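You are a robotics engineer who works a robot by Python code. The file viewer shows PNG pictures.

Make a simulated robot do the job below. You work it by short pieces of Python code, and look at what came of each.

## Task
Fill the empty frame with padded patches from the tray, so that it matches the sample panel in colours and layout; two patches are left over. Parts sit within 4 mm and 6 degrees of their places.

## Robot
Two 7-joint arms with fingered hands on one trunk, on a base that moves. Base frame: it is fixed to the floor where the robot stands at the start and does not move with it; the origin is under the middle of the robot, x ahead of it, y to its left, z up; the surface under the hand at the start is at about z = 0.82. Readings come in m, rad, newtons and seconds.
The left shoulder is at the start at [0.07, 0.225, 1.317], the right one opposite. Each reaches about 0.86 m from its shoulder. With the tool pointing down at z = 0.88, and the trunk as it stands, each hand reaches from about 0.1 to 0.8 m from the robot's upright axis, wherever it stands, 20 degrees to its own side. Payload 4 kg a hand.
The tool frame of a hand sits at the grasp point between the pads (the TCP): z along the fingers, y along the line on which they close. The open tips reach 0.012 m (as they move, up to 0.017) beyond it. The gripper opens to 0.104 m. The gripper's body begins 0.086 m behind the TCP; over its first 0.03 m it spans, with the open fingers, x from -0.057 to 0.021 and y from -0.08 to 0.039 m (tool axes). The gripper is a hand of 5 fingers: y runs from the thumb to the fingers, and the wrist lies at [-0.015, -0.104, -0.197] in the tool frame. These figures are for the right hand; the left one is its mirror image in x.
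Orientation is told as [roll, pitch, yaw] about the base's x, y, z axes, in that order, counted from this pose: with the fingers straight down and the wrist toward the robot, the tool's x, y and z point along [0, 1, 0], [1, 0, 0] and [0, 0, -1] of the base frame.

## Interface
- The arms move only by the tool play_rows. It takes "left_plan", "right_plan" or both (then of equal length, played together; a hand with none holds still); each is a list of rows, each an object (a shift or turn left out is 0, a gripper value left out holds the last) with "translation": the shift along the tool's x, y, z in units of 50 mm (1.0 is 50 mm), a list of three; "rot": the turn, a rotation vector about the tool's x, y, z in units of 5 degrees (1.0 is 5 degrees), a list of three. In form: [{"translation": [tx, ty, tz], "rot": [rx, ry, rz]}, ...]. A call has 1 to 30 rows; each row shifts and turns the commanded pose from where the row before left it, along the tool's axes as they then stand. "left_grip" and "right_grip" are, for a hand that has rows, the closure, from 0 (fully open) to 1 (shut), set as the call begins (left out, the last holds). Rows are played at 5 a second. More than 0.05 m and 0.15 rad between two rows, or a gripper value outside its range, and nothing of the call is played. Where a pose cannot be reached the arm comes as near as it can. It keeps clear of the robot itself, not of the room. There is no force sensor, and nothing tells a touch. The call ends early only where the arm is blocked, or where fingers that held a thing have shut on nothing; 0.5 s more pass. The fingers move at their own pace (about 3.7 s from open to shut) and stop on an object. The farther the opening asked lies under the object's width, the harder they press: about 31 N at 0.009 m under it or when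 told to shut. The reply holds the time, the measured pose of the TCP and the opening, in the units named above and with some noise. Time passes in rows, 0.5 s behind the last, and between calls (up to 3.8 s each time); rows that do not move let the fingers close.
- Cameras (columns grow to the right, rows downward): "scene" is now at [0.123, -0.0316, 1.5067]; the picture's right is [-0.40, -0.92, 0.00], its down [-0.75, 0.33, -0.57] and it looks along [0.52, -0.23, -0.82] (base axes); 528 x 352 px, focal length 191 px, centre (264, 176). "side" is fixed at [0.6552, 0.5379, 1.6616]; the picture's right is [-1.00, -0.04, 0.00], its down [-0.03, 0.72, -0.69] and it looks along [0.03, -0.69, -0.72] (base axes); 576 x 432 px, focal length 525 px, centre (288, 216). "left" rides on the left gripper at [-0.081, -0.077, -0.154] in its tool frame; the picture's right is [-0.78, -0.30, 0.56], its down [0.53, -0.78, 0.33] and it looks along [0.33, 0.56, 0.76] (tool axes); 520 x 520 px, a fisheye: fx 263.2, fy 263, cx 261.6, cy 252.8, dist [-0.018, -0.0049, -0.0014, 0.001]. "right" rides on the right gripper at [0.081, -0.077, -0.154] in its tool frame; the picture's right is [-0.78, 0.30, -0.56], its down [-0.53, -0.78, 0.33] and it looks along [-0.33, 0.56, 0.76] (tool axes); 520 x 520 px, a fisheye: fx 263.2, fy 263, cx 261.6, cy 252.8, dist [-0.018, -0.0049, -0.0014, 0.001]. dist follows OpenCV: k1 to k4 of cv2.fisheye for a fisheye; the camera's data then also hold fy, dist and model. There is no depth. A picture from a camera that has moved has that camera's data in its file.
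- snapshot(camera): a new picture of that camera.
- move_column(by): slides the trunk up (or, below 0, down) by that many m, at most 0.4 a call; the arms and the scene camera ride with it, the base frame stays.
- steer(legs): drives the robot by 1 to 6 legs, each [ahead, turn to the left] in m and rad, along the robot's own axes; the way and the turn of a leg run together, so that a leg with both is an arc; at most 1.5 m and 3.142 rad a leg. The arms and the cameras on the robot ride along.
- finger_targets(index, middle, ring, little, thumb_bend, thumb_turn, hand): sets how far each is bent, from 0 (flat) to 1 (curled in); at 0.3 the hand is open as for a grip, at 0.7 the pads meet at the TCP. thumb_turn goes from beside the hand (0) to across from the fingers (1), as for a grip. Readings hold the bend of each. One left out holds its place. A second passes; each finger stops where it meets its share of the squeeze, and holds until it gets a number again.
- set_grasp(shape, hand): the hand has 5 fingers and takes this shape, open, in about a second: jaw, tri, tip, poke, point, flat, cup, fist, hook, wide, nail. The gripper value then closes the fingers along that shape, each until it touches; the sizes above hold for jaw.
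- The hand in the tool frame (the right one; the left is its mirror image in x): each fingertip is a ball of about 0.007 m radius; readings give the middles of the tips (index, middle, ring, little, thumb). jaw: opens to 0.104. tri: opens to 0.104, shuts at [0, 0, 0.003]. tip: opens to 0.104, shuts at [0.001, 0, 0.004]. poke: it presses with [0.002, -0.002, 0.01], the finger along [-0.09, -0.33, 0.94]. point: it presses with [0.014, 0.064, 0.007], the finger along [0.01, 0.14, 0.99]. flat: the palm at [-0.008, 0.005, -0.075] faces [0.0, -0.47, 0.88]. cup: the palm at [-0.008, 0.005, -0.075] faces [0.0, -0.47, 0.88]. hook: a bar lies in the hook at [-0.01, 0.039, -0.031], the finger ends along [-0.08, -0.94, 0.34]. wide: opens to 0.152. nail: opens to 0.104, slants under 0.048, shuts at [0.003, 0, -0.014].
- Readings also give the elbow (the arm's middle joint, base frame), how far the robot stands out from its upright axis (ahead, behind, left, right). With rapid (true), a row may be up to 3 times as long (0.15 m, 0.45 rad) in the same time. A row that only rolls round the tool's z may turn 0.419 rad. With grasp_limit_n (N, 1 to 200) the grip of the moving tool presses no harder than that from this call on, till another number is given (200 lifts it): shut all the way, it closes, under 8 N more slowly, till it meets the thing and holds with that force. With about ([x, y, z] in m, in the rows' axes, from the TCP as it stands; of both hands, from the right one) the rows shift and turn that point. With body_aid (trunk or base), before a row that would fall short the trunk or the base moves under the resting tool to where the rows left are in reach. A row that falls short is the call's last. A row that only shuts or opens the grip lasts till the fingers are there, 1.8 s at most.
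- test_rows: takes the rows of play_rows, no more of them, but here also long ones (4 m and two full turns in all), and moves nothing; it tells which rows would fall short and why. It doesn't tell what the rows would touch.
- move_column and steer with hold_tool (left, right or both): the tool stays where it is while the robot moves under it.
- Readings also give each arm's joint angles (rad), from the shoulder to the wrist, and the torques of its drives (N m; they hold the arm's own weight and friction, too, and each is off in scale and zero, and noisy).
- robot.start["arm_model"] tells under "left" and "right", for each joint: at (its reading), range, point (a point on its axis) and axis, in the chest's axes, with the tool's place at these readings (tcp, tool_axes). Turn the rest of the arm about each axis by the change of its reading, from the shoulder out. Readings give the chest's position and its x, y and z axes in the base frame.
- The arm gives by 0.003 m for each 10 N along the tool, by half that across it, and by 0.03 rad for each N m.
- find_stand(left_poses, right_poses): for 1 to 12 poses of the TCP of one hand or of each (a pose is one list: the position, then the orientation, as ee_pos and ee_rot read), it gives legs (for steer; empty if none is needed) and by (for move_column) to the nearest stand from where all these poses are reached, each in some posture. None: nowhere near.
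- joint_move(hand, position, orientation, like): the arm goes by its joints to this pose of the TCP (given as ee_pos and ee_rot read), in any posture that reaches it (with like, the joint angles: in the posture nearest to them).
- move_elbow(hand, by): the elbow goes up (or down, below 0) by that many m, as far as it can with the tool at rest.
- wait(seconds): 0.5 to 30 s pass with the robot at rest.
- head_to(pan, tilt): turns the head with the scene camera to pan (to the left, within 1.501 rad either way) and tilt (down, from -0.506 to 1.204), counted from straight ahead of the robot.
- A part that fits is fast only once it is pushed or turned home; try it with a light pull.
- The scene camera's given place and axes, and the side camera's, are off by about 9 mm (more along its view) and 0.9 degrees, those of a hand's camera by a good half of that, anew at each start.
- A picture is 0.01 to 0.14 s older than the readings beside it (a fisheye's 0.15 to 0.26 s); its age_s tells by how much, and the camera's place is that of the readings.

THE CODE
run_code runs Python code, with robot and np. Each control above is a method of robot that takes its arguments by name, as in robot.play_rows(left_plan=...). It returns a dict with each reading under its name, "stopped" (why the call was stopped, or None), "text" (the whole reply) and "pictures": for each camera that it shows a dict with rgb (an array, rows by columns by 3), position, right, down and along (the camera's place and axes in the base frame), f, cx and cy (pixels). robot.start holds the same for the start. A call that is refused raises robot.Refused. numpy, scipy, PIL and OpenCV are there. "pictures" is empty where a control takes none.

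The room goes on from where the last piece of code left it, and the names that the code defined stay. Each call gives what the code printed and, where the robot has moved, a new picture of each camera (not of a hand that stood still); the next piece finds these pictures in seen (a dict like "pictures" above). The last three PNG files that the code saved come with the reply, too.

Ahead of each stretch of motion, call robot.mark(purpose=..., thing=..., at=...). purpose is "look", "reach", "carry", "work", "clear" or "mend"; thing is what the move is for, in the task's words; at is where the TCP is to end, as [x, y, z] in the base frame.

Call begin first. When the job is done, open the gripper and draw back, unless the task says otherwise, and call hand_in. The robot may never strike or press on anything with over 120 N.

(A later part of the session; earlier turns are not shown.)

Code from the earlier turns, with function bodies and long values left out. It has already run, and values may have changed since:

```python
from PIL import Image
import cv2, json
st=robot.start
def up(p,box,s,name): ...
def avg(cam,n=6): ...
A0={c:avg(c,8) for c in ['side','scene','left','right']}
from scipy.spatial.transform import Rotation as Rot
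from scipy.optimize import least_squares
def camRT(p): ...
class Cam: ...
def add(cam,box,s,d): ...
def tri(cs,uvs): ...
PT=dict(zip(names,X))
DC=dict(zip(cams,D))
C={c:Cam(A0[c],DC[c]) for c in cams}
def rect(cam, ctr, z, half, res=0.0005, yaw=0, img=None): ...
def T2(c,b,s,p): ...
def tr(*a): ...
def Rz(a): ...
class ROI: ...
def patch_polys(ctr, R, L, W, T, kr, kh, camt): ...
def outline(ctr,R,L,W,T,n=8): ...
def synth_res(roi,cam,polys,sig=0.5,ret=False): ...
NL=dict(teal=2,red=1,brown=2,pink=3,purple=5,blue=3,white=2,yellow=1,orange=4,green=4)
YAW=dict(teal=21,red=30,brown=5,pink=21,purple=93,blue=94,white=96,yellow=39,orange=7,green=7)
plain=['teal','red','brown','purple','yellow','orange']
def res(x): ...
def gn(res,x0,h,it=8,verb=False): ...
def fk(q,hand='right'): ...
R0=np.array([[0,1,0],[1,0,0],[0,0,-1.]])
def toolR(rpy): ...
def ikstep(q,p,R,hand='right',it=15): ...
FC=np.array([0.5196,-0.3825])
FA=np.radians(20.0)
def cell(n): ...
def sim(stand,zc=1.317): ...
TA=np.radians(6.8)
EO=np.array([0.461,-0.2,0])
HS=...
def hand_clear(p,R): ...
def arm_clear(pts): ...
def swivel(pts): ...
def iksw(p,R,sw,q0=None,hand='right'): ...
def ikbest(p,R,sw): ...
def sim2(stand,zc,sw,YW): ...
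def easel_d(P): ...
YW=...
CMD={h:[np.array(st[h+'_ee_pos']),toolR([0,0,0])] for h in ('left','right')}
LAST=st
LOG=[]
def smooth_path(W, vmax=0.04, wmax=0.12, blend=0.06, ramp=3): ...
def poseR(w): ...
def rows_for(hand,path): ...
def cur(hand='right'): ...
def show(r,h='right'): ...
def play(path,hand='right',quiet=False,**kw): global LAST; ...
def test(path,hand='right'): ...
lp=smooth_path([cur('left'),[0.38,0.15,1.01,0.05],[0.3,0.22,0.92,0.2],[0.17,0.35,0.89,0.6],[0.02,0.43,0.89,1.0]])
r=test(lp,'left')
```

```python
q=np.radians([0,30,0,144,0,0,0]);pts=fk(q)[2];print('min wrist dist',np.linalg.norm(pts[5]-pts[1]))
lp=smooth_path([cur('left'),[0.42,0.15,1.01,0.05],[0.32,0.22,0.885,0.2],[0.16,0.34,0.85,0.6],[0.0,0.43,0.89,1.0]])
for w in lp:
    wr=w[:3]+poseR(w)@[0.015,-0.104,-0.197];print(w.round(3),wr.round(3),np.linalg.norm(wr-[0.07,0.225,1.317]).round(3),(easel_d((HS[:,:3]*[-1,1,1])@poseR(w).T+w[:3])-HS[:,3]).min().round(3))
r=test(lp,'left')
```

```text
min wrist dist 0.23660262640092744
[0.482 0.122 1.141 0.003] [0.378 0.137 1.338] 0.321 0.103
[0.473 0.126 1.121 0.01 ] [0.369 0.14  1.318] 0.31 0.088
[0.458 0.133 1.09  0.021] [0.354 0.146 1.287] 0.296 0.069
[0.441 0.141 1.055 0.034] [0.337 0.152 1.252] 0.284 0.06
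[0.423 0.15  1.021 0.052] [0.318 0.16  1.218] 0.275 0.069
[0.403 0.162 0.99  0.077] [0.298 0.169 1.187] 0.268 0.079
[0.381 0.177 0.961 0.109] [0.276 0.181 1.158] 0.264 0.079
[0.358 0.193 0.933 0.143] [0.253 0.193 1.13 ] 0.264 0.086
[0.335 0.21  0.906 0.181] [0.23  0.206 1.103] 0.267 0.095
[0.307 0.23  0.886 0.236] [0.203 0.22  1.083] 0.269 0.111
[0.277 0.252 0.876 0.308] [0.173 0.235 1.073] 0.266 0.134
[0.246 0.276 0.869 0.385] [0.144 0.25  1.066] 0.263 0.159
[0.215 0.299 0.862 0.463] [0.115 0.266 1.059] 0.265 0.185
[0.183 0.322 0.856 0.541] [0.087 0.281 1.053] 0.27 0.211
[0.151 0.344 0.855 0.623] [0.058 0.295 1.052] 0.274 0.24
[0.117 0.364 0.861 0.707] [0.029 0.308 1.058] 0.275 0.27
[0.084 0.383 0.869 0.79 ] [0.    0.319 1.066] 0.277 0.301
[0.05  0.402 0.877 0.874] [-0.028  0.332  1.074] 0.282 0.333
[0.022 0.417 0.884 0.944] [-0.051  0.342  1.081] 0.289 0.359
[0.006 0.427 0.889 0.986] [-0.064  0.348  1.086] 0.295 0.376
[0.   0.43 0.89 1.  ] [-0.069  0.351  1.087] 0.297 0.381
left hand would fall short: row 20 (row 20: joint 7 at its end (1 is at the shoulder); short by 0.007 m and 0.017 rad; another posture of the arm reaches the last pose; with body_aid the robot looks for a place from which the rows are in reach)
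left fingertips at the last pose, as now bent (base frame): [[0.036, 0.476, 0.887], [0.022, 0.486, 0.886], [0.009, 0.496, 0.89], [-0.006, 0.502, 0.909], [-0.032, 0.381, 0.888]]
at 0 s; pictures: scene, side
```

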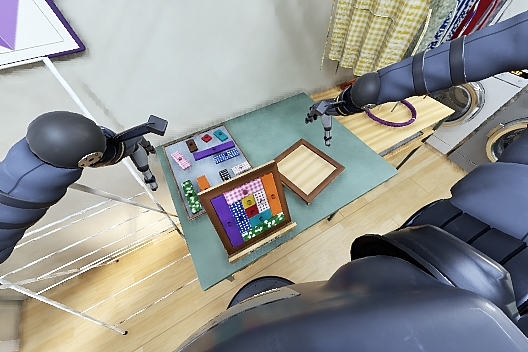

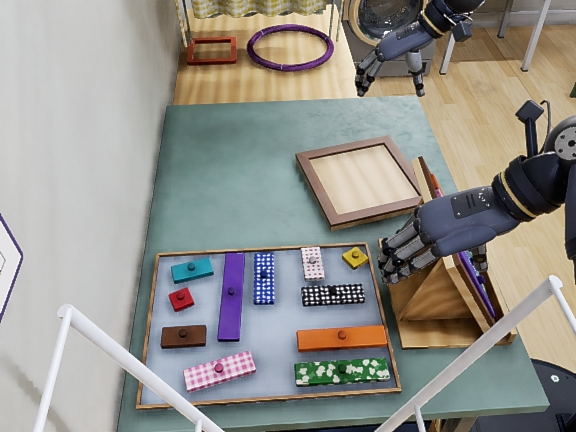

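```python
lp=smooth_path([cur('left'),[0.42,0.15,1.01,0.0],[0.32,0.22,0.885,0.05],[0.16,0.32,0.85,0.2],[-0.03,0.39,0.89,0.35]])
r=test(lp,'left')
if 'would fall short: row' not in r['text']:
    robot.mark(purpose='clear',thing='left arm, out of the way of the tray and the drying rack',at=lp[-1][:3].tolist())
    r=play(lp,'left');print(r['text'])
```

```text
every row is in reach
left fingertips at the last pose, as now bent (base frame): [[0.027, 0.405, 0.887], [0.022, 0.421, 0.886], [0.017, 0.437, 0.89], [0.009, 0.451, 0.909], [-0.085, 0.37, 0.888]]
t 4.6 stop None pos [-0.0308, 0.3922, 0.8911] rot [-0.06  0.06 19.94] gap 0.1039 q [ -28   84 -104  123  -72  -89  156] elbow [0.0384, 0.5511, 1.271] chest [-0.0001, -0.0007, 1.3176]
  err mm [-0.8  2.2  1.1]
time_s: 4.6
left_ee_pos: [-0.0308, 0.3922, 0.8911]
left_ee_rot: [-0.001, 0.001, 0.348]
left_finger_gap: 0.1039
left_shape: jaw
left_bend: [0.3, 0.3, 0.3, 0.3, 0.3, 0.97]
left_fingertips: [[-0.0055, 0.0579, 0.0043], [0.0109, 0.059, 0.0038], [0.0282, 0.06, -0.0002], [0.0437, 0.0571, -0.0186], [-0.0009, -0.059, 0.0024]]
left_joint angles: [-0.49, 1.461, -1.82, 2.152, -1.253, -1.557, 2.714]
left_joint torques: [-5.08, 9.01, -3.76, 2.6, -0.3, -0.68, -0.01]
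left_elbow: [0.0384, 0.5511, 1.271]
right_ee_pos: [0.4881, -0.3708, 1.0815]
right_ee_rot: [0.0, 0.0, 0.001]
right_finger_gap: 0.1039
right_shape: jaw
right_bend: [0.3, 0.3, 0.3, 0.3, 0.3, 0.97]
right_fingertips: [[0.0053, 0.0576, 0.0026], [-0.0105, 0.0593, 0.0035], [-0.0279, 0.0582, -0.0001], [-0.0434, 0.0572, -0.0196], [-0.0004, -0.059, 0.0028]]
right_joint angles: [-0.461, 2.149, 0.0, 2.094, 1.012, -0.459, 1.241]
right_joint torques: [9.45, 8.73, 6.28, -1.92, -0.22, 0.32, -0.02]
right_elbow: [0.1662, -0.4993, 1.4715]
left joints allow a turn about the tool's z of: [2.618, -0.524]
trunk travel left (down, up): [-0.812, 0.128]
robot x, y, heading: [-0.0005, 0.0015, 0.001]
stands out: [0.565, 0.27, 0.62, 0.581]
chest position: [-0.0001, -0.0007, 1.3176]
chest axes: [[1.0, 0.0, -0.0001], [0.0, 1.0, 0.0], [0.0001, 0.0, 1.0]]
head pan, tilt: [-0.408, 0.962]
at 5 s; pictures: scene, left, side
```

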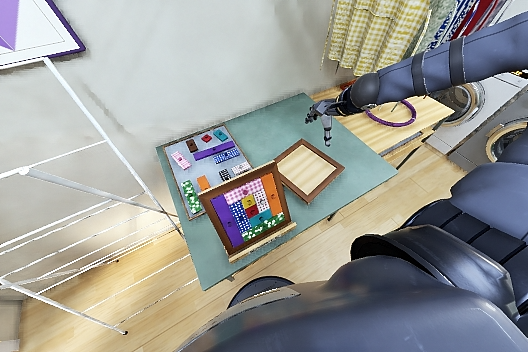

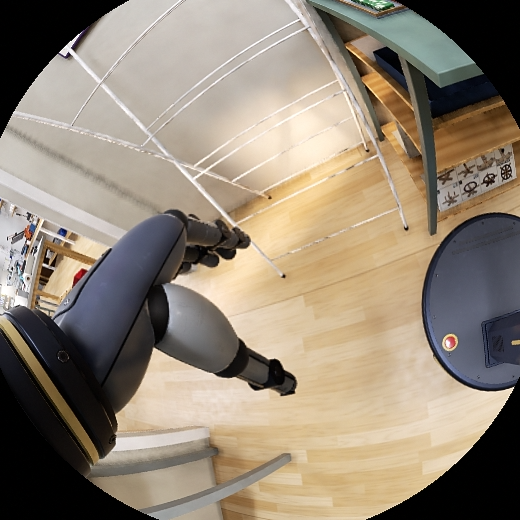

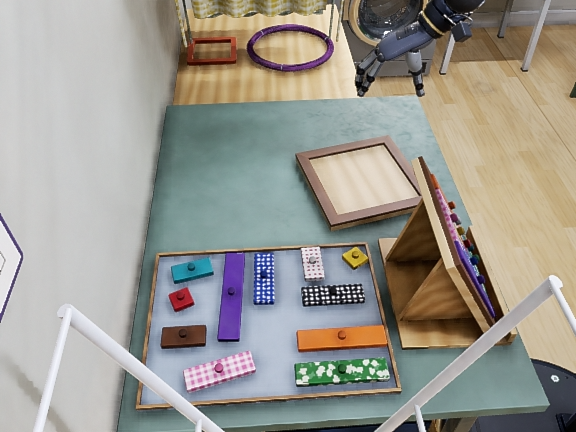

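```python
pl=avg('left',4);cl=Cam(pl,DC['left'])
up(pl,(320,0,520,260),5,'a.png')
print('leg foot',cl.onz([(433,235)],0),'rack feet',cl.onz([(406,229),(283,277)],0),'shelf floor edge',cl.onz([(440,221),(480,203),(517,190)],0),'chair',cl.onz([(291,457),(217,450),(209,430)],0))
A1={c:avg(c,6) for c in ['side','scene']}
cs=Cam(A1['scene'],DC['scene'])
print('rack near top',tri([cs,C['side']],[(24,172),(553,282)]))
up(A1['side'],(360,140,540,360),5,'b.png')
Image.fromarray(rect(cl,(0.2,0.1),0,(0.7,0.7),0.002)).save('c.png')
```

```text
leg foot [[0.3459 0.1433 0.    ]] rack feet [[0.4045 0.2503 0.    ]
 [0.3328 0.8513 0.    ]] shelf floor edge [[ 0.3966  0.0937  0.    ]
 [ 0.4231 -0.1199  0.    ]
 [ 0.4308 -0.3426  0.    ]] chair [[-0.5228  0.8427  0.    ]
 [-0.5704  1.2836  0.    ]
 [-0.4576  1.3373  0.    ]]
rack near top [0.4237 0.2489 1.2867]
at 5 s; pictures: a.png, b.png, c.png
```

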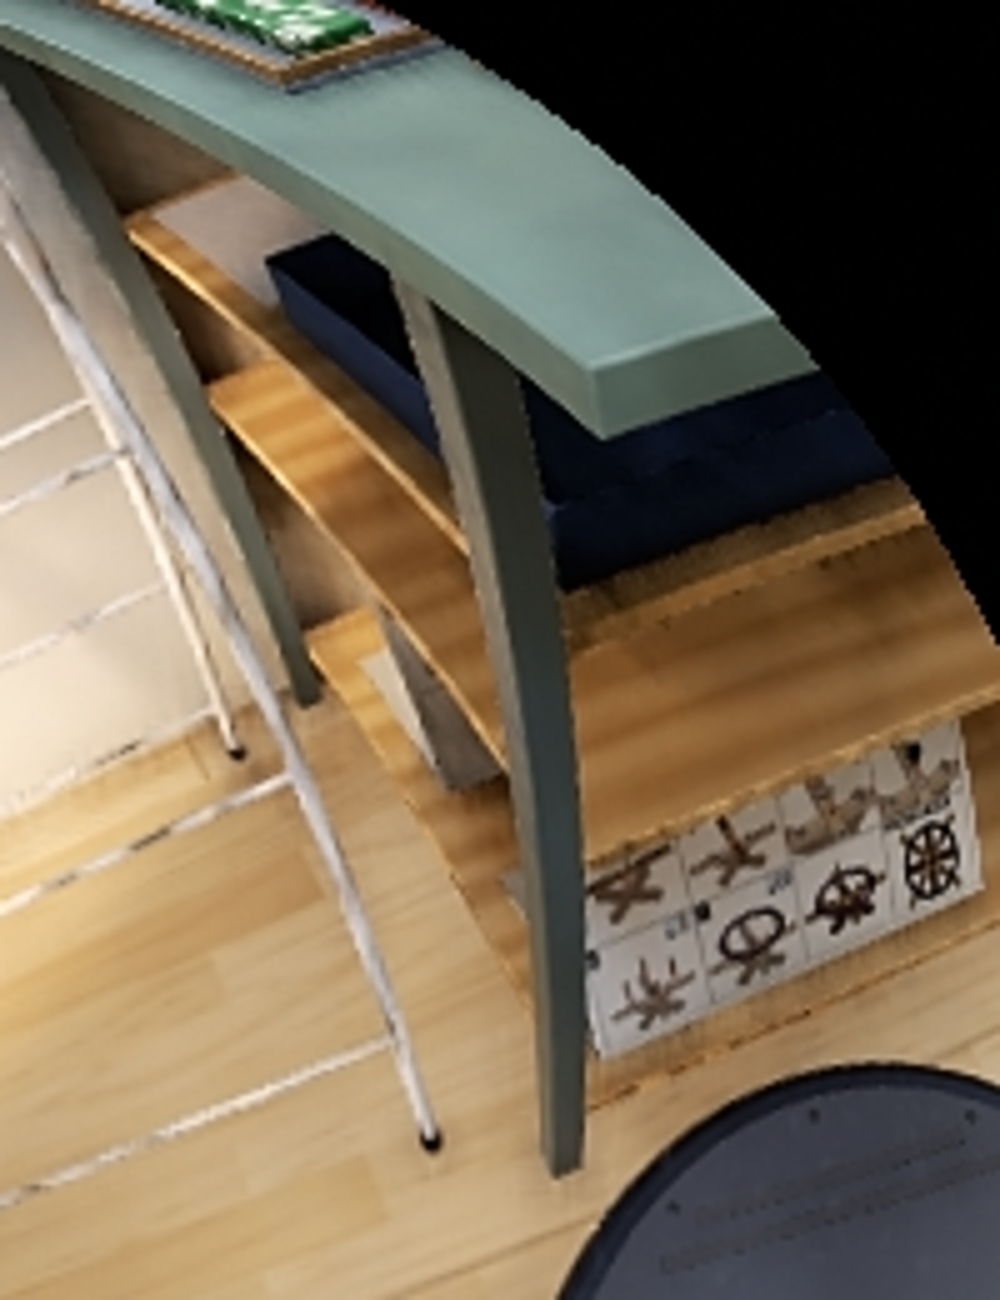

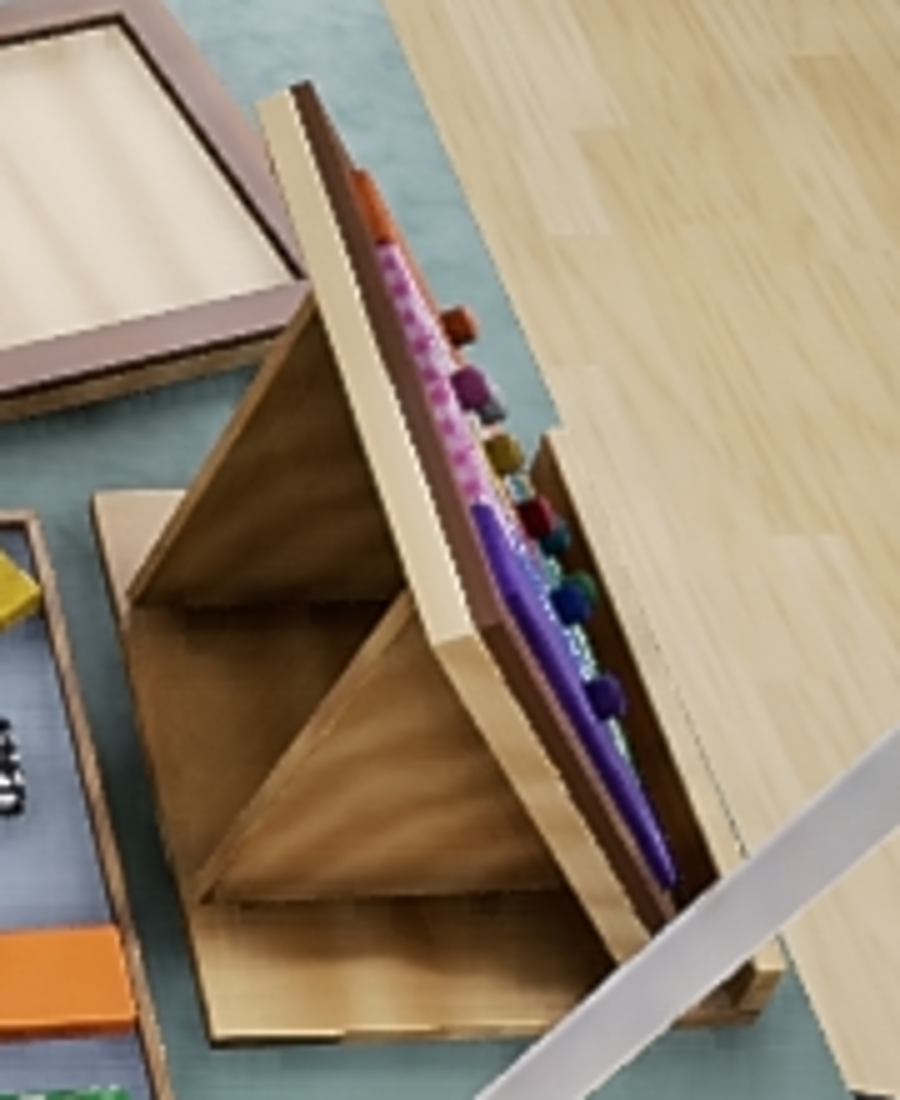

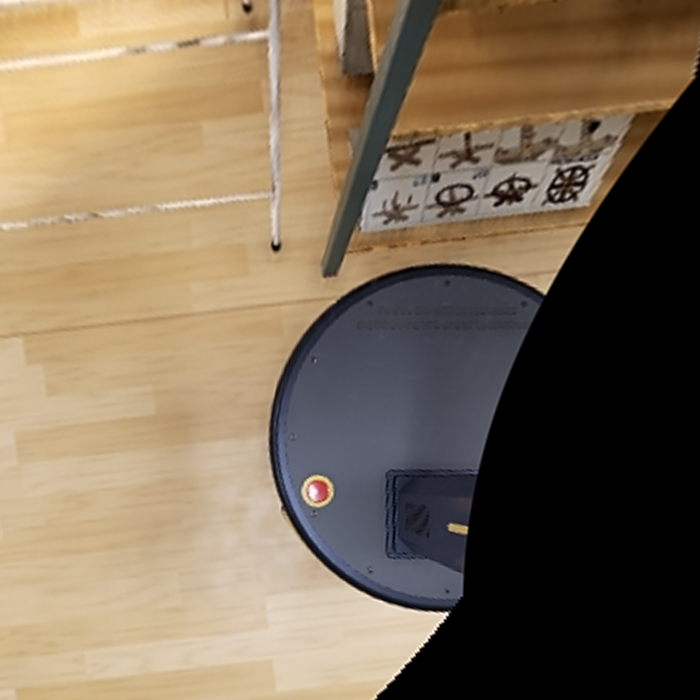

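```python
Image.fromarray(np.hstack([rect(c_,(0.4,-0.15),0,(0.15,0.35),0.001) for c_ in (cl,cs)])).save('a.png')
def segd(P,a,b):
    a,b=np.array(a),np.array(b);v=b-a;s=np.clip((P-a)@v/(v@v),0,1);return np.linalg.norm(P-a-s[:,None]*v,axis=1)
legs=[[-0.13,0],[0,-0.68],[0.265,0.50],[0,0.60]]
x=y=th=0;pl_=fk(LAST['left_joint angles'],'left')[2]+[0,0,1.317];s=np.linspace(0,1,8)[:,None]
body=np.r_[pl_[1]+(pl_[3]-pl_[1])*s,pl_[3]+(pl_[5]-pl_[3])*s];mn=9;me=9
for d,a in legs:
    for i in range(40):
        th+=a/80;x+=d/40*np.cos(th);y+=d/40*np.sin(th);th+=a/80
        P=body@Rz(th).T+[x,y,0];mn=min(mn,segd(P,[0.424,0.249,1.287],[0.353,0.85,1.287]).min()-0.075)
        me=min(me,hand_clear(Rz(th)@CMD['right'][0]+[x,y,0],Rz(th)@CMD['right'][1]))
print(x,y,np.degrees(th),'rack',mn,'easel',me)
```

```text
0.10837618073933036 -0.10932432798524948 24.064227395494548 rack 0.08138038342073033 easel 0.1369826343922575
at 5 s; pictures: a.png
```

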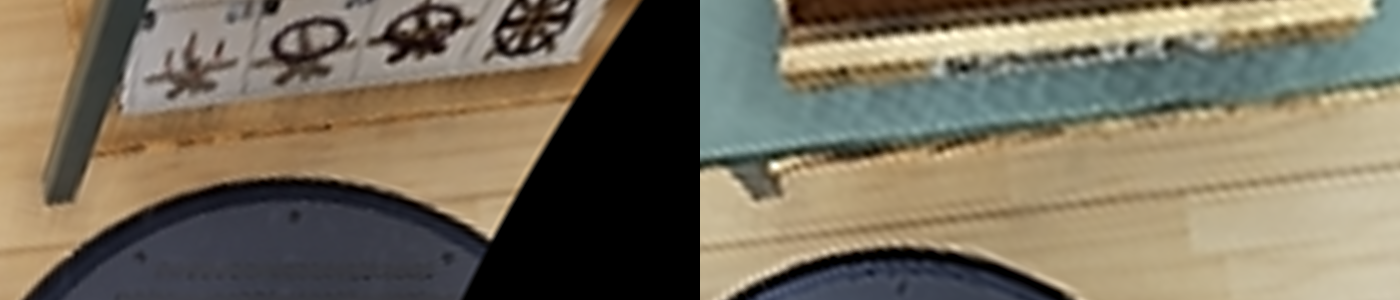

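```python
legs=[[-0.12,0],[0,-0.70],[0.253,0.50],[0,0.62]]
robot.mark(purpose='reach',thing='padded patches in the tray',at=[0.70,-0.25,1.08])
r=robot.steer(legs=legs);LAST=r;print(r['text'])
```

```text
time_s: 11.4
left_ee_pos: [-0.0811, 0.2371, 0.8905]
left_ee_rot: [0.001, -0.001, 0.765]
left_finger_gap: 0.1039
left_shape: jaw
left_bend: [0.3, 0.3, 0.3, 0.3, 0.3, 0.97]
left_fingertips: [[-0.0055, 0.0579, 0.0043], [0.0109, 0.059, 0.0038], [0.0282, 0.06, -0.0002], [0.0437, 0.0571, -0.0186], [-0.0009, -0.059, 0.0024]]
left_joint angles: [-0.49, 1.461, -1.817, 2.154, -1.251, -1.553, 2.71]
left_joint torques: [-4.81, 10.05, -3.64, 2.38, -0.4, -0.59, 0.03]
left_elbow: [-0.0815, 0.4104, 1.2702]
right_ee_pos: [0.6998, -0.2515, 1.0826]
right_ee_rot: [0.002, 0.0, 0.416]
right_finger_gap: 0.1039
right_shape: jaw
right_bend: [0.3, 0.3, 0.3, 0.3, 0.3, 0.97]
right_fingertips: [[0.0053, 0.0576, 0.0026], [-0.0105, 0.0593, 0.0035], [-0.0279, 0.0582, -0.0001], [-0.0434, 0.0572, -0.0196], [-0.0004, -0.059, 0.0028]]
right_joint angles: [-0.457, 2.149, -0.002, 2.096, 1.016, -0.459, 1.236]
right_joint torques: [9.4, 9.02, 6.29, -2.06, -0.18, 0.37, -0.02]
right_elbow: [0.4601, -0.5002, 1.4687]
trunk travel left (down, up): [-0.813, 0.127]
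robot x, y, heading: [0.1047, -0.1078, 0.415]
stands out: [0.564, 0.27, 0.62, 0.581]
chest position: [0.1044, -0.1096, 1.3175]
chest axes: [[0.9149, 0.4036, -0.0002], [-0.4036, 0.9149, 0.0], [0.0001, 0.0001, 1.0]]
head pan, tilt: [-0.408, 0.962]
at 11 s; pictures: scene, right, left, side
```

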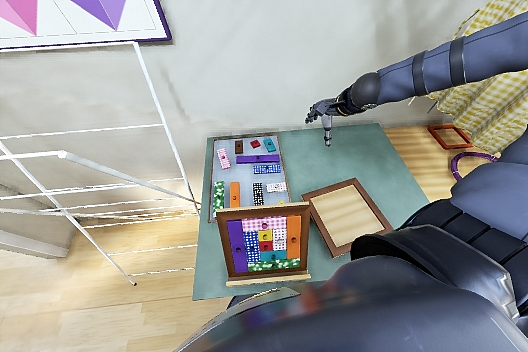

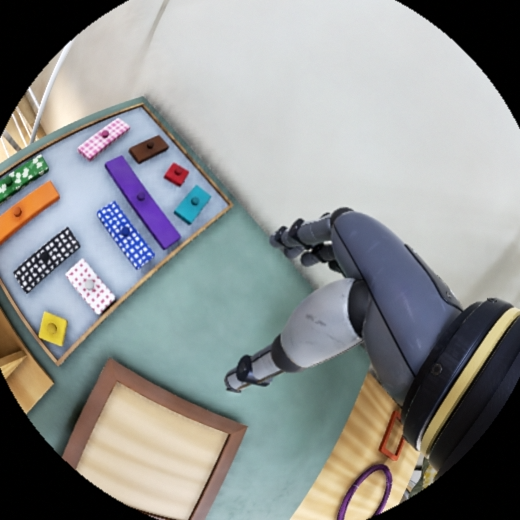

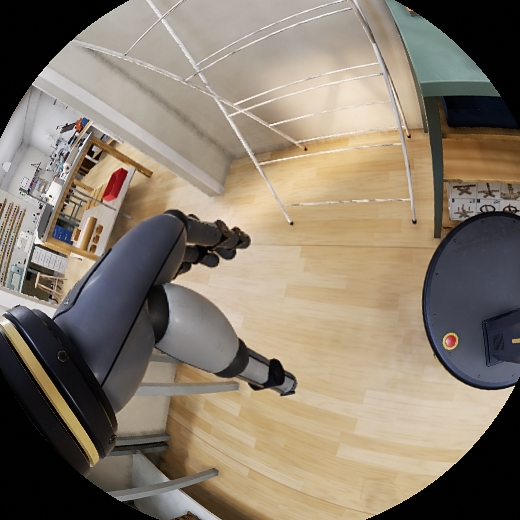

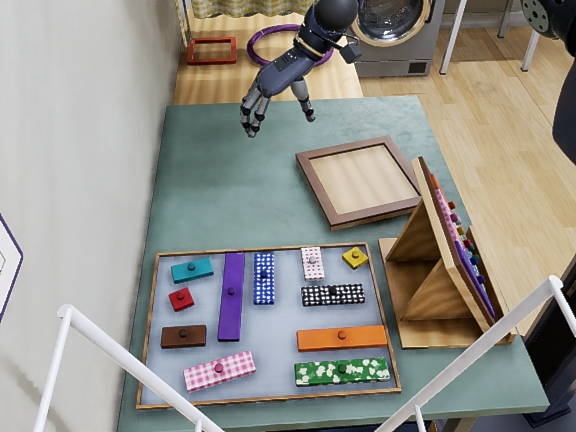

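```python
A2={c:avg(c,8) for c in ['side','scene','right']}
CMD['right']=[np.array(r['right_ee_pos']),toolR(r['right_ee_rot'])]
R2read=r
up(A2['scene'],(205,195,325,295),10,'a.png')
up(A2['right'],(0,90,260,370),5,'b.png')
up(A2['right'],(50,340,270,520),5,'c.png')
print(A2['right']['position'],r['pictures']['right']['position'],seen['right']['position'])
```

```text
Traceback (most recent call last):
  File "code17", line 8, in <module>
    print(A2['right']['position'],r['pictures']['right']['position'],seen['right']['position'])
                                  ~~~~~~~~~~~~~^^^^^^^^^
KeyError: 'right'
at 11 s; pictures: a.png, b.png, c.png
```

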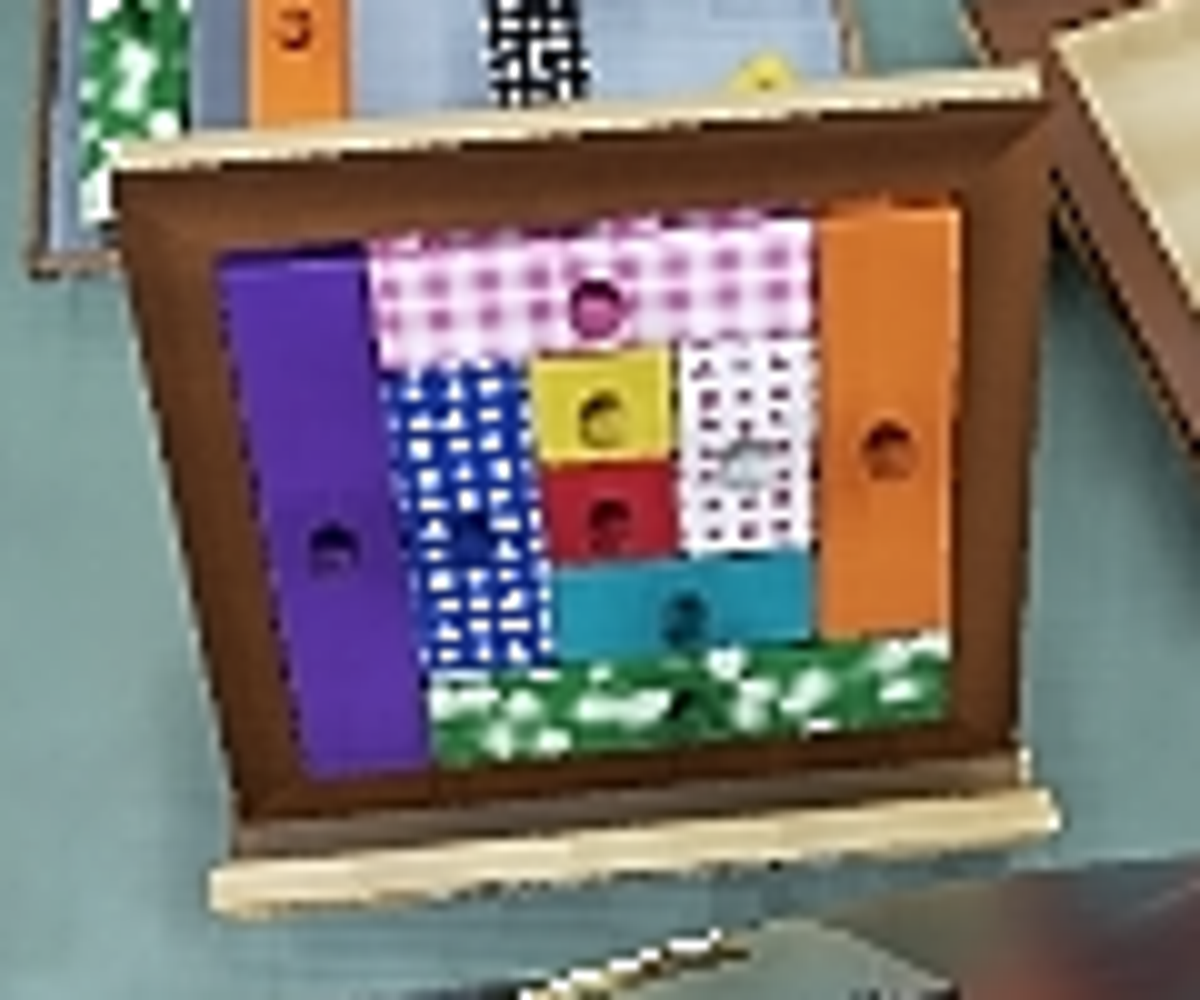

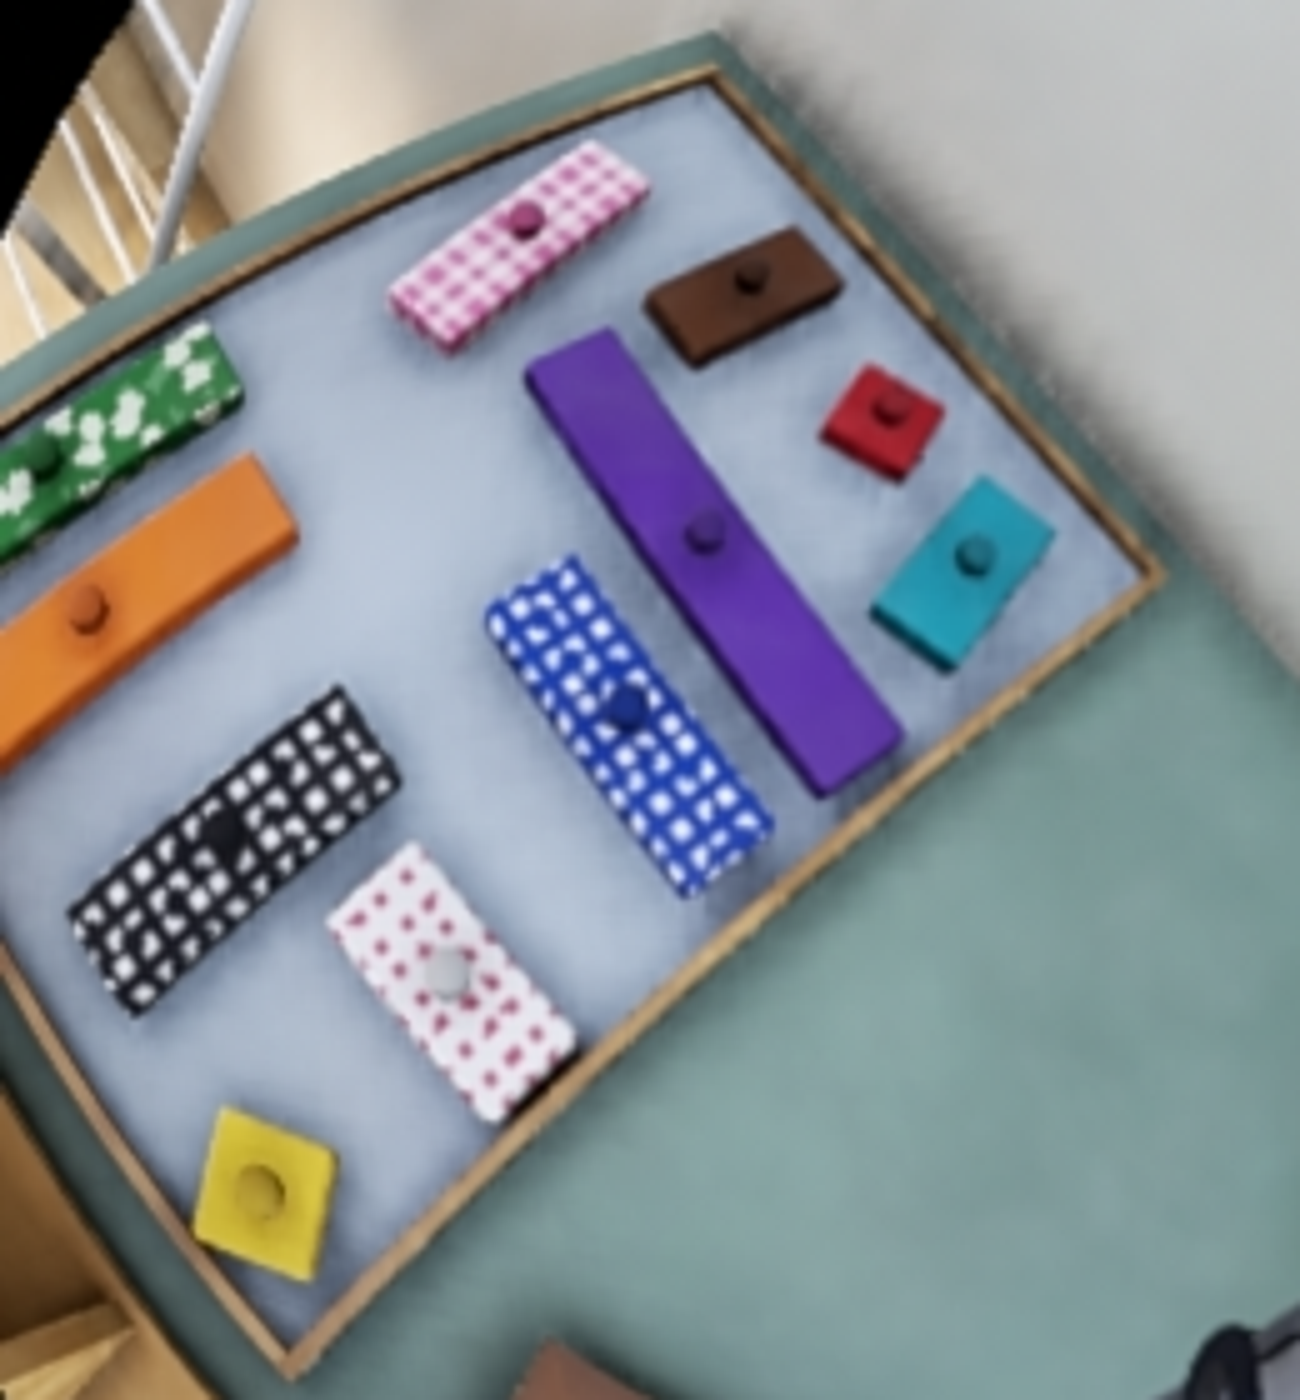

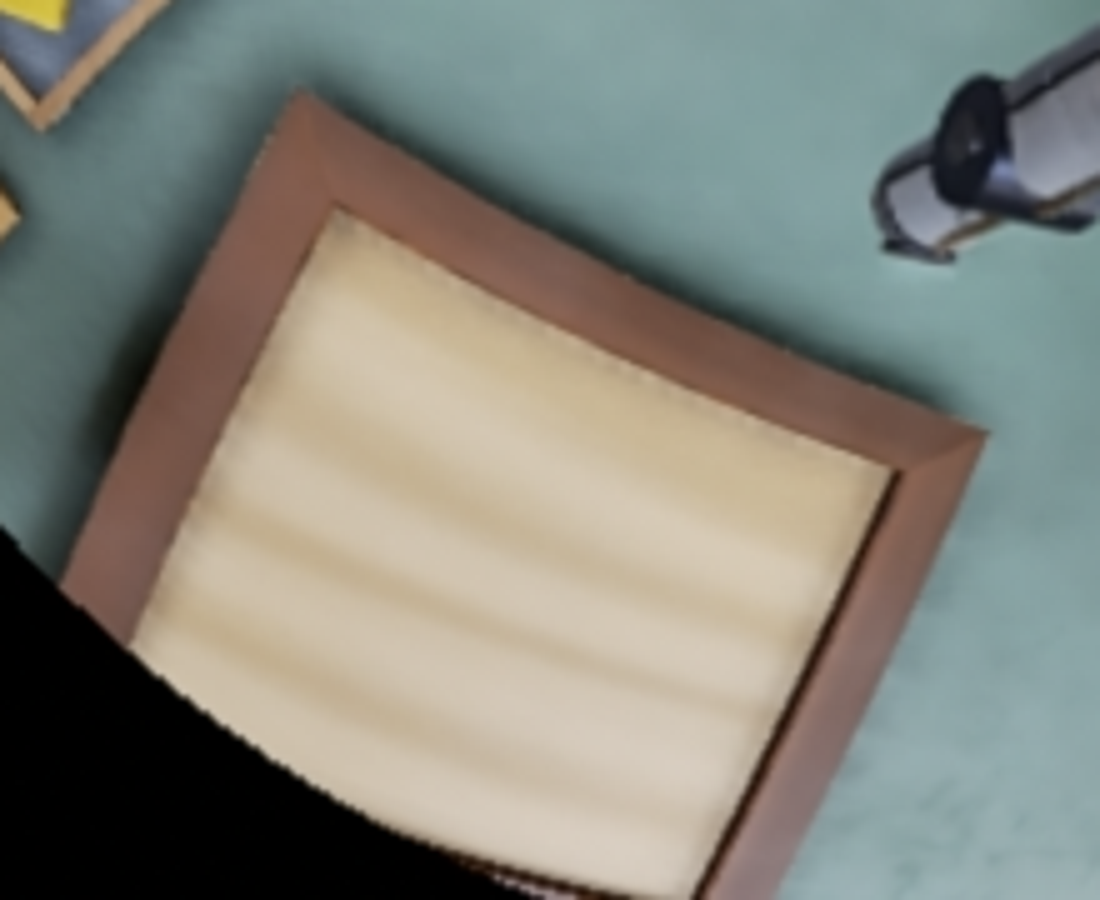

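```python
Rb=np.array(r['chest axes']).T; tb=np.array(r['chest position'])
path=smooth_path([cur(),[0.785,-0.041,0.95,np.radians(100)]]);test(path)
tb2=tb-[0,0,0.04]
for sw in (70,85):
    qg,e=ikbest(Rb.T@(np.array([0.785,-0.041,0.95])-tb2),Rb.T@toolR([0,0,np.radians(100)]),np.radians(sw));print(np.degrees(qg).round(),e)
q0=np.array(r['right_joint angles'])
for s in np.linspace(0,1,9):
    t,R,pts,_=fk(q0+(qg-q0)*s);p=Rb@t+tb2;print(p.round(3),(Rb@R)[:,2].round(2),hand_clear(p,Rb@R).round(3),arm_clear(pts@Rb.T+tb2).round(3))
```

```text
right hand would fall short: row 10, 11, 12, 13, 14 (row 10: joint 1, 2 at its end (1 is at the shoulder); short by 0.023 m and 0.105 rad; another posture of the arm reaches the last pose; with body_aid the robot looks for a place from which the rows are in reach)
right fingertips at the last pose, as now bent (base frame): [[0.77, 0.015, 0.947], [0.787, 0.019, 0.946], [0.804, 0.022, 0.95], [0.819, 0.023, 0.969], [0.796, -0.099, 0.948]]
[ 66.  32. -64.  52. 100. -70. -67.] 1.5292247204608216e-10
[ 73.  34. -82.  52. 114. -64. -69.] 9.788791527121709e-11
[ 0.7   -0.252  1.042] [-0. -0. -1.] 0.165 0.203
[ 0.743 -0.345  1.043] [ 0.04 -0.04 -1.  ] 0.204 0.232
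[ 0.752 -0.405  1.011] [-0.01 -0.04 -1.  ] 0.228 0.232
[ 0.75  -0.416  0.959] [-0.11 -0.01 -0.99] 0.231 0.232
[ 0.748 -0.379  0.908] [-0.19  0.03 -0.98] 0.219 0.223
[ 0.752 -0.306  0.877] [-0.25  0.04 -0.97] 0.203 0.204
[ 0.761 -0.216  0.874] [-0.24  0.02 -0.97] 0.196 0.175
[ 0.772 -0.125  0.899] [-0.15  0.   -0.99] 0.206 0.148
[ 0.785 -0.041  0.95 ] [ 0. -0. -1.] 0.232 0.137
at 11 s; pictures: scene, side
```

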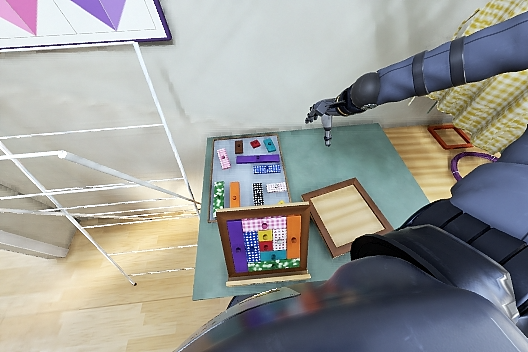

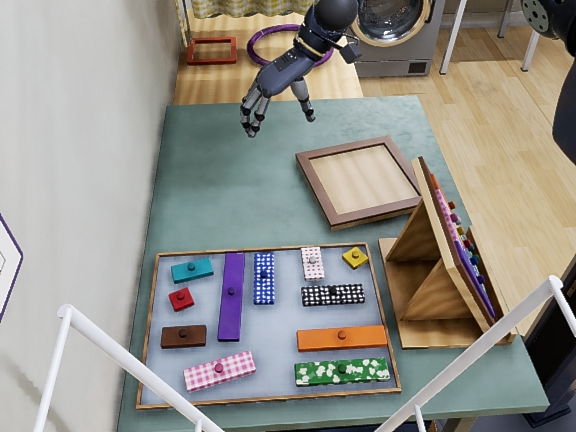

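```python
robot.mark(purpose='reach',thing='purple patch',at=[0.785,-0.041,0.853])
r=robot.set_grasp(shape='tri',hand='right');print(r['right_fingertips'],r['right_bend'])
tgt=np.array([0.785,-0.041,0.98])
qg,e=ikbest(Rb.T@(tgt-tb),Rb.T@toolR([0,0,np.radians(100)]),np.radians(80));print(np.degrees(qg).round(),e)
try:
    r=robot.joint_move(hand='right',position=tgt.tolist(),orientation=[0,0,float(np.radians(100))],like=qg.tolist());LAST=r;print(r['text'])
    CMD['right']=[tgt,toolR([0,0,np.radians(100)])]
except robot.Refused as ex: print('refused',ex)
```

```text
[[0.0078, 0.0582, 0.0025], [-0.0088, 0.0586, 0.0043], [-0.0252, -0.007, -0.0523], [-0.0371, -0.0086, -0.0561], [-0.0004, -0.059, 0.0028]] [0.31, 0.3, 0.93, 0.93, 0.3, 0.97]
[ 70.  33. -76.  51. 110. -65. -69.] 8.64266949860784e-09
time_s: 16.1
left_ee_pos: [-0.0811, 0.237, 0.8905]
left_ee_rot: [0.001, -0.001, 0.765]
left_finger_gap: 0.1039
left_shape: jaw
left_bend: [0.3, 0.3, 0.3, 0.3, 0.3, 0.97]
left_fingertips: [[-0.0055, 0.0579, 0.0043], [0.0109, 0.059, 0.0038], [0.0282, 0.06, -0.0002], [0.0437, 0.0571, -0.0186], [-0.0009, -0.059, 0.0024]]
left_joint angles: [-0.49, 1.461, -1.817, 2.154, -1.251, -1.553, 2.71]
left_joint torques: [-5.36, 9.79, -3.76, 2.54, -0.4, -0.64, 0.01]
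left_elbow: [-0.0815, 0.4104, 1.2702]
right_ee_pos: [0.7849, -0.0409, 0.9799]
right_ee_rot: [0.004, -0.001, 1.742]
right_finger_gap: 0.1023
right_shape: tri
right_bend: [0.31, 0.3, 0.95, 0.96, 0.3, 0.97]
right_fingertips: [[0.0078, 0.0582, 0.0025], [-0.0088, 0.0586, 0.0043], [-0.0252, -0.0063, -0.0551], [-0.0374, -0.0077, -0.062], [-0.0004, -0.0595, 0.0025]]
right_joint angles: [1.203, 0.574, -1.271, 0.895, 1.874, -1.161, -1.197]
right_joint torques: [17.42, 1.26, 6.87, 1.66, 0.66, 0.44, 0.03]
right_elbow: [0.5761, -0.3279, 1.22]
trunk travel left (down, up): [-0.813, 0.127]
robot x, y, heading: [0.1047, -0.1078, 0.415]
stands out: [0.717, 0.27, 0.62, 0.459]
chest position: [0.1044, -0.1097, 1.3175]
chest axes: [[0.915, 0.4036, -0.0001], [-0.4036, 0.915, 0.0001], [0.0002, 0.0, 1.0]]
head pan, tilt: [-0.408, 0.962]
at 16 s; pictures: scene, right, side
```

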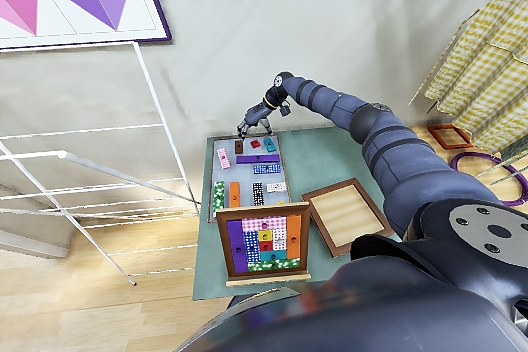

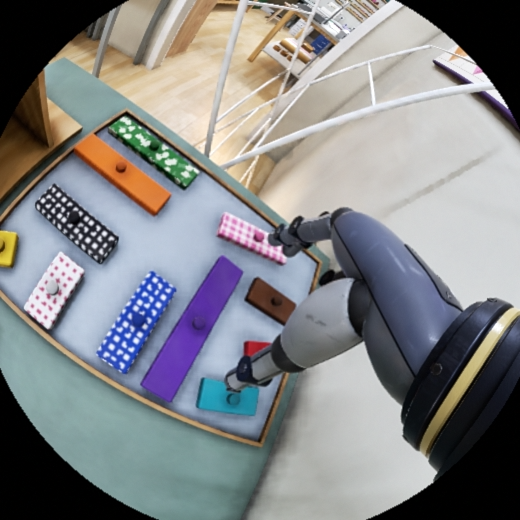

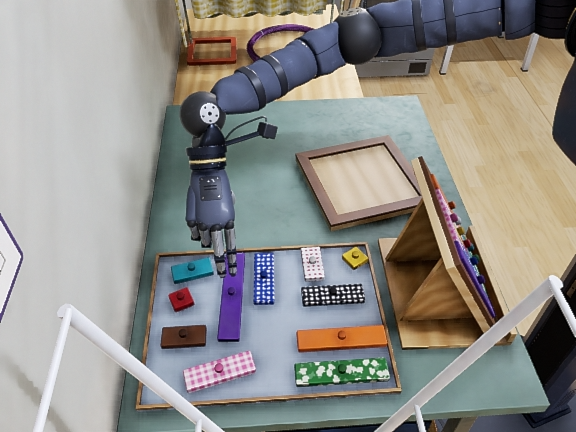

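```python
from scipy.ndimage import map_coordinates
A3={c:avg(c,6) for c in ['side','right']}
NL['black']=3
G=dict(zt=0.8413,T=0.0105,gap=0.0015,pitch=0.04,rb=0.001,fi=0.2005,fo=0.2485,zf=0.8457,fd=0.005)
PP={n:np.r_[PT[n][:2],np.radians(YAW[n])] for n in YAW}; PP['black']=np.array([0.5925,-0.05,np.radians(96-90)])
for n,v in zip(plain,[[871.94,-95.74,20.29],[880.08,-25.76,29.98],[860.16,53.27,6.79],[785.37,-41.49,93.09],[546.33,-142.62,38.47],[577.65,43.79,6.73]]): PP[n]=np.r_[v[0]/1e3,v[1]/1e3,np.radians(v[2])]
FP=np.r_[FC,FA]
NRM=np.array([[1,0,0],[0,1,0],[-1,0,0],[0,-1,0.]])
def patch_edge(ctr,R,n,side,low,G):
    L,W=NL[n]*G['pitch']-G['gap'],G['pitch']-G['gap'];h,hl=(L/2,W/2) if side%2==0 else (W/2,L/2)
    o=R@NRM[side];d=R@NRM[(side+1)%4];rb=G['rb']
    return ctr+o*(h-rb)-R[:,2]*(G['T']-rb if low else rb),d,hl,o,rb
def frame_edge(FP,kind,side,G):
    R=Rz(FP[2]);h=(G['fo'] if kind=='o' else G['fi'])/2;o=R@NRM[side]
    return np.r_[FP[:2],G['zf']-(G['fd'] if kind=='b' else 0)]+o*h,R@NRM[(side+1)%4],h,o,0
def edge_res(cam,E,uv):
    p,d,hl,o,rb=E;ry=cam.ray(uv);n=np.cross(ry,d);n/=np.linalg.norm(n,axis=1)[:,None];n*=np.sign(n@o)[:,None]
    dist=(p[2]-cam.t[2])/ry[:,2]
    return (n@(cam.t-p)-rb)/dist*cam.fx
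def find_edge(cam,E,sr=2.5,seg=0.018,mask=None,sign=0,margin=0.004,minpk=8):
    p,d,hl,o,rb=E;im=cam.p['rgbf'];out=[];hl=hl-margin;k=max(1,int(round(2*hl/seg)));H,W=im.shape[:2]
    ts=np.arange(-sr-1,sr+1.01,0.125)
    for a,b in zip(np.linspace(-hl,hl,k+1)[:-1],np.linspace(-hl,hl,k+1)[1:]):
        P=p+np.linspace(a,b,21)[:,None]*d;ry=P-cam.t;n3=np.cross(ry,d);n3/=np.linalg.norm(n3,axis=1)[:,None];n3*=np.sign(n3@o)[:,None];P=P+rb*n3
        uv=cam.proj(P);tg=cam.proj(P+d*1e-4)-uv;nn=np.c_[-tg[:,1],tg[:,0]];nn/=np.linalg.norm(nn,axis=1)[:,None];nn*=np.sign(((cam.proj(P+n3*1e-4)-uv)*nn).sum(1))[:,None]
        if uv.min()<5 or uv[:,0].max()>W-5 or uv[:,1].max()>H-5: continue
        if cam.k is not None and np.linalg.norm(uv-[cam.cx,cam.cy],axis=1).max()>270: continue
        if mask is not None and mask[uv[:,1].astype(int),uv[:,0].astype(int)].any(): continue
        S=(uv[:,None]+nn[:,None]*ts[None,:,None]-0.5).astype(np.float32);pr=cv2.remap(im,S[...,0],S[...,1],cv2.INTER_CUBIC)
        g=pr[:,8:]-pr[:,:-8];tt=ts[4:-4]
        g=np.linalg.norm(g,axis=2).mean(0) if sign==0 else sign*g.mean(0).sum(1)/1.7
        pk=[i for i in range(1,len(g)-1) if g[i]>=g[i-1] and g[i]>g[i+1] and abs(tt[i])<=sr]
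        if not pk: continue
        i=max(pk,key=lambda i:g[i]*np.exp(-0.5*(tt[i]/sr)**2))
        if g[i]<minpk: continue
        w=np.clip(g-0.6*g[i],0,None)*(abs(tt-tt[i])<1.2);t0=w@tt/w.sum();out.append(uv[10]+nn[10]*t0)
    return np.array(out).reshape(-1,2)
HM=np.zeros((520,520),np.uint8)
cv2.fillPoly(HM,[np.array([(264,240),(280,218),(340,200),(400,232),(460,295),(520,295),(520,480),(430,480),(396,405),(360,352),(285,380),(265,392),(230,398),(218,380),(240,348),(272,335),(300,293),(322,275),(275,262)],np.int32)],1);HM=HM>0
VIEWS=[dict(p=A0['right'],cam='right',mask=HM,ps=list(PP),fr=True,sg=(0.002,0.002)),dict(p=A2['right'],cam='right',mask=HM,ps=list(PP),fr=True,sg=(0.0003,0.001)),dict(p=A3['right'],cam='right',mask=HM,ps=list(PP),fr=False,sg=(0.0003,0.001)),dict(p=A2['side'],cam='side',mask=None,ps=list(PP),fr=True,sg=(1e-5,1e-5))]
for v in VIEWS: v['d']=np.zeros(6)
def vcam(v): return Cam(v['p'],DC[v['cam']]+v['d'])
def collect(v,sr):
    cam=vcam(v);o=[]
    for n in v['ps']:
        ctr=np.r_[PP[n][:2],G['zt']];R=Rz(PP[n][2])
        for s in range(4):
            E=patch_edge(ctr,R,n,s,False,G);low=E[3]@(cam.t-E[0])>0
            if low and (v['cam']=='side' or n not in plain): continue
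            uv=find_edge(cam,patch_edge(ctr,R,n,s,low,G),sr,mask=v['mask'])
            if len(uv): o.append((n,s,low,uv))
    if v['fr']:
        for s in range(4):
            E=frame_edge(FP,'o',s,G)
            if E[3]@(cam.t-E[0])<0:
                uv=find_edge(cam,E,sr,mask=v['mask'])
                if len(uv): o.append(('F',s,'o',uv))
            E=frame_edge(FP,'i',s,G);vis=E[3]@(cam.t-E[0])<0
            if s in v.get('noin',[]): continue
            k='b' if vis else 'i';uv=find_edge(cam,frame_edge(FP,k,s,G),sr,mask=v['mask'],sign=-1)
            if len(uv): o.append(('F',s,k,uv))
    v['obs']=o
GS=dict(zt=0.01,T=0.002,gap=0.002,pitch=0.001,rb=0.001,fi=0.003,fo=0.003,zf=0.01,fd=0.002);G0=dict(G)
def BA(verb=True):
    global FP
    pn=list(PP);gk=list(G)
    x0=np.r_[DC['right'],DC['side'],[G[k] for k in gk],FP,np.concatenate([PP[n] for n in pn]),np.concatenate([v['d'] for v in VIEWS])]
    def un(x):
        i=12+len(gk);return {'right':x[:6],'side':x[6:12]},dict(zip(gk,x[12:i])),x[i:i+3],dict(zip(pn,x[i+3:i+3+3*len(pn)].reshape(-1,3))),x[i+3+3*len(pn):].reshape(-1,6)
    def res(x,raw=False):
        dc,g,fp,pp,vd=un(x);r=[];pr=[dc['right']/np.r_[[.003]*3,[.005]*3],dc['side']/np.r_[[.007]*3,[.009]*3],[(g[k]-G0[k])/GS[k] for k in gk]]
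        for v,d in zip(VIEWS,vd):
            cam=Cam(v['p'],dc[v['cam']]+d);pr+=[d[:3]/v['sg'][0],d[3:]/v['sg'][1]]
            r.append(np.concatenate([edge_res(cam,frame_edge(fp,k,s,g) if n=='F' else patch_edge(np.r_[pp[n][:2],g['zt']],Rz(pp[n][2]),n,s,k,g),uv) for n,s,k,uv in v['obs']]))
        if raw: return r
        r=np.concatenate(r)/0.3;return np.r_[np.sign(r)*np.sqrt(np.log1p(r*r)),np.concatenate(pr)]
    s=least_squares(res,x0,x_scale=1e-3,max_nfev=30);dc,g,FP,pp,vd=un(s.x);DC.update(dc);G.update(g);PP.update(pp)
    for v,d in zip(VIEWS,vd): v['d']=d
    if verb:
        sd=un(np.sqrt(np.diag(np.linalg.inv(s.jac.T@s.jac))))
        print('med res',[(len(a),round(float(np.median(abs(a))),2)) for a in res(s.x,True)]);print('handeye',DC['right']*1e3,sd[0]['right']*1e3)
        print({k:(round(G[k]*1e3,2),round(sd[1][k]*1e3,2)) for k in G});print('frame',FP[:2],np.degrees(FP[2]),sd[2]*1e3);print(vd*1e3)
        for n in PP: print(n,PP[n][:2],np.degrees(PP[n][2]).round(2),sd[3][n][:2]*1e3)
def overlay(v,box,s,name):
    im=np.array(Image.fromarray(v['p']['rgb']).crop(box).resize(((box[2]-box[0])*s,(box[3]-box[1])*s),Image.BICUBIC))
    for o in v['obs']:
        for u in o[3]: cv2.circle(im,tuple(((u-box[:2])*s).round().astype(int).tolist()),2,(0,255,0),-1)
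    Image.fromarray(im).save(name)
for sr in (4,2.5,1.5):
    for v in VIEWS: collect(v,sr if v['cam']=='right' else 1.5)
    BA(sr==1.5)
overlay(VIEWS[2],(0,100,330,450),4,'a.png');overlay(VIEWS[1],(0,90,260,520),3,'b.png')
```

```text
med res [(179, 0.07), (155, 0.08), (108, 0.14), (155, 0.08)]
handeye [-2.8163 -1.5971 -1.4961 -2.2972  4.7405 -3.7546] [1.5676 1.1623 2.02   2.372  1.7635 3.0374]
{'zt': (np.float64(838.2), np.float64(3.01)), 'T': (np.float64(11.25), np.float64(0.9)), 'gap': (np.float64(0.68), np.float64(0.18)), 'pitch': (np.float64(39.88), np.float64(0.18)), 'rb': (np.float64(1.33), np.float64(0.71)), 'fi': (np.float64(200.86), np.float64(0.79)), 'fo': (np.float64(251.9), np.float64(0.99)), 'zf': (np.float64(842.35), np.float64(3.01)), 'fd': (np.float64(6.48), np.float64(0.4))}
frame [ 0.5179 -0.3835] 19.815968893486467 [1.2687 1.2603 3.9736]
[[ 1.5196 -0.4813 -1.7582  1.1756  0.3213  0.0913]
 [-0.1318  0.038   0.1786  0.3666 -0.1741 -0.8016]
 [ 0.0696 -0.0431 -0.154  -0.7522  0.2833  0.6286]
 [ 0.      0.     -0.      0.      0.     -0.    ]]
teal [ 0.8722 -0.0958] 19.62 [1.2575 1.1717]
red [ 0.8808 -0.0254] 29.7 [1.3309 1.2472]
brown [0.8611 0.0538] 6.45 [1.3539 1.2717]
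pink [0.7878 0.1184] 20.88 [1.2827 1.2309]
purple [ 0.7855 -0.0413] 92.93 [0.9501 0.9145]
blue [ 0.7269 -0.0838] 94.33 [0.738  0.7452]
white [ 0.6318 -0.1233] 97.7 [0.5446 0.5874]
yellow [ 0.5452 -0.1411] 38.01 [0.5773 0.6282]
orange [0.5786 0.0451] 6.45 [0.7552 0.7842]
green [0.5794 0.1109] 6.12 [0.9838 1.0149]
black [ 0.593  -0.0495] 6.52 [0.585  0.5697]
at 16 s; pictures: a.png, b.png
```

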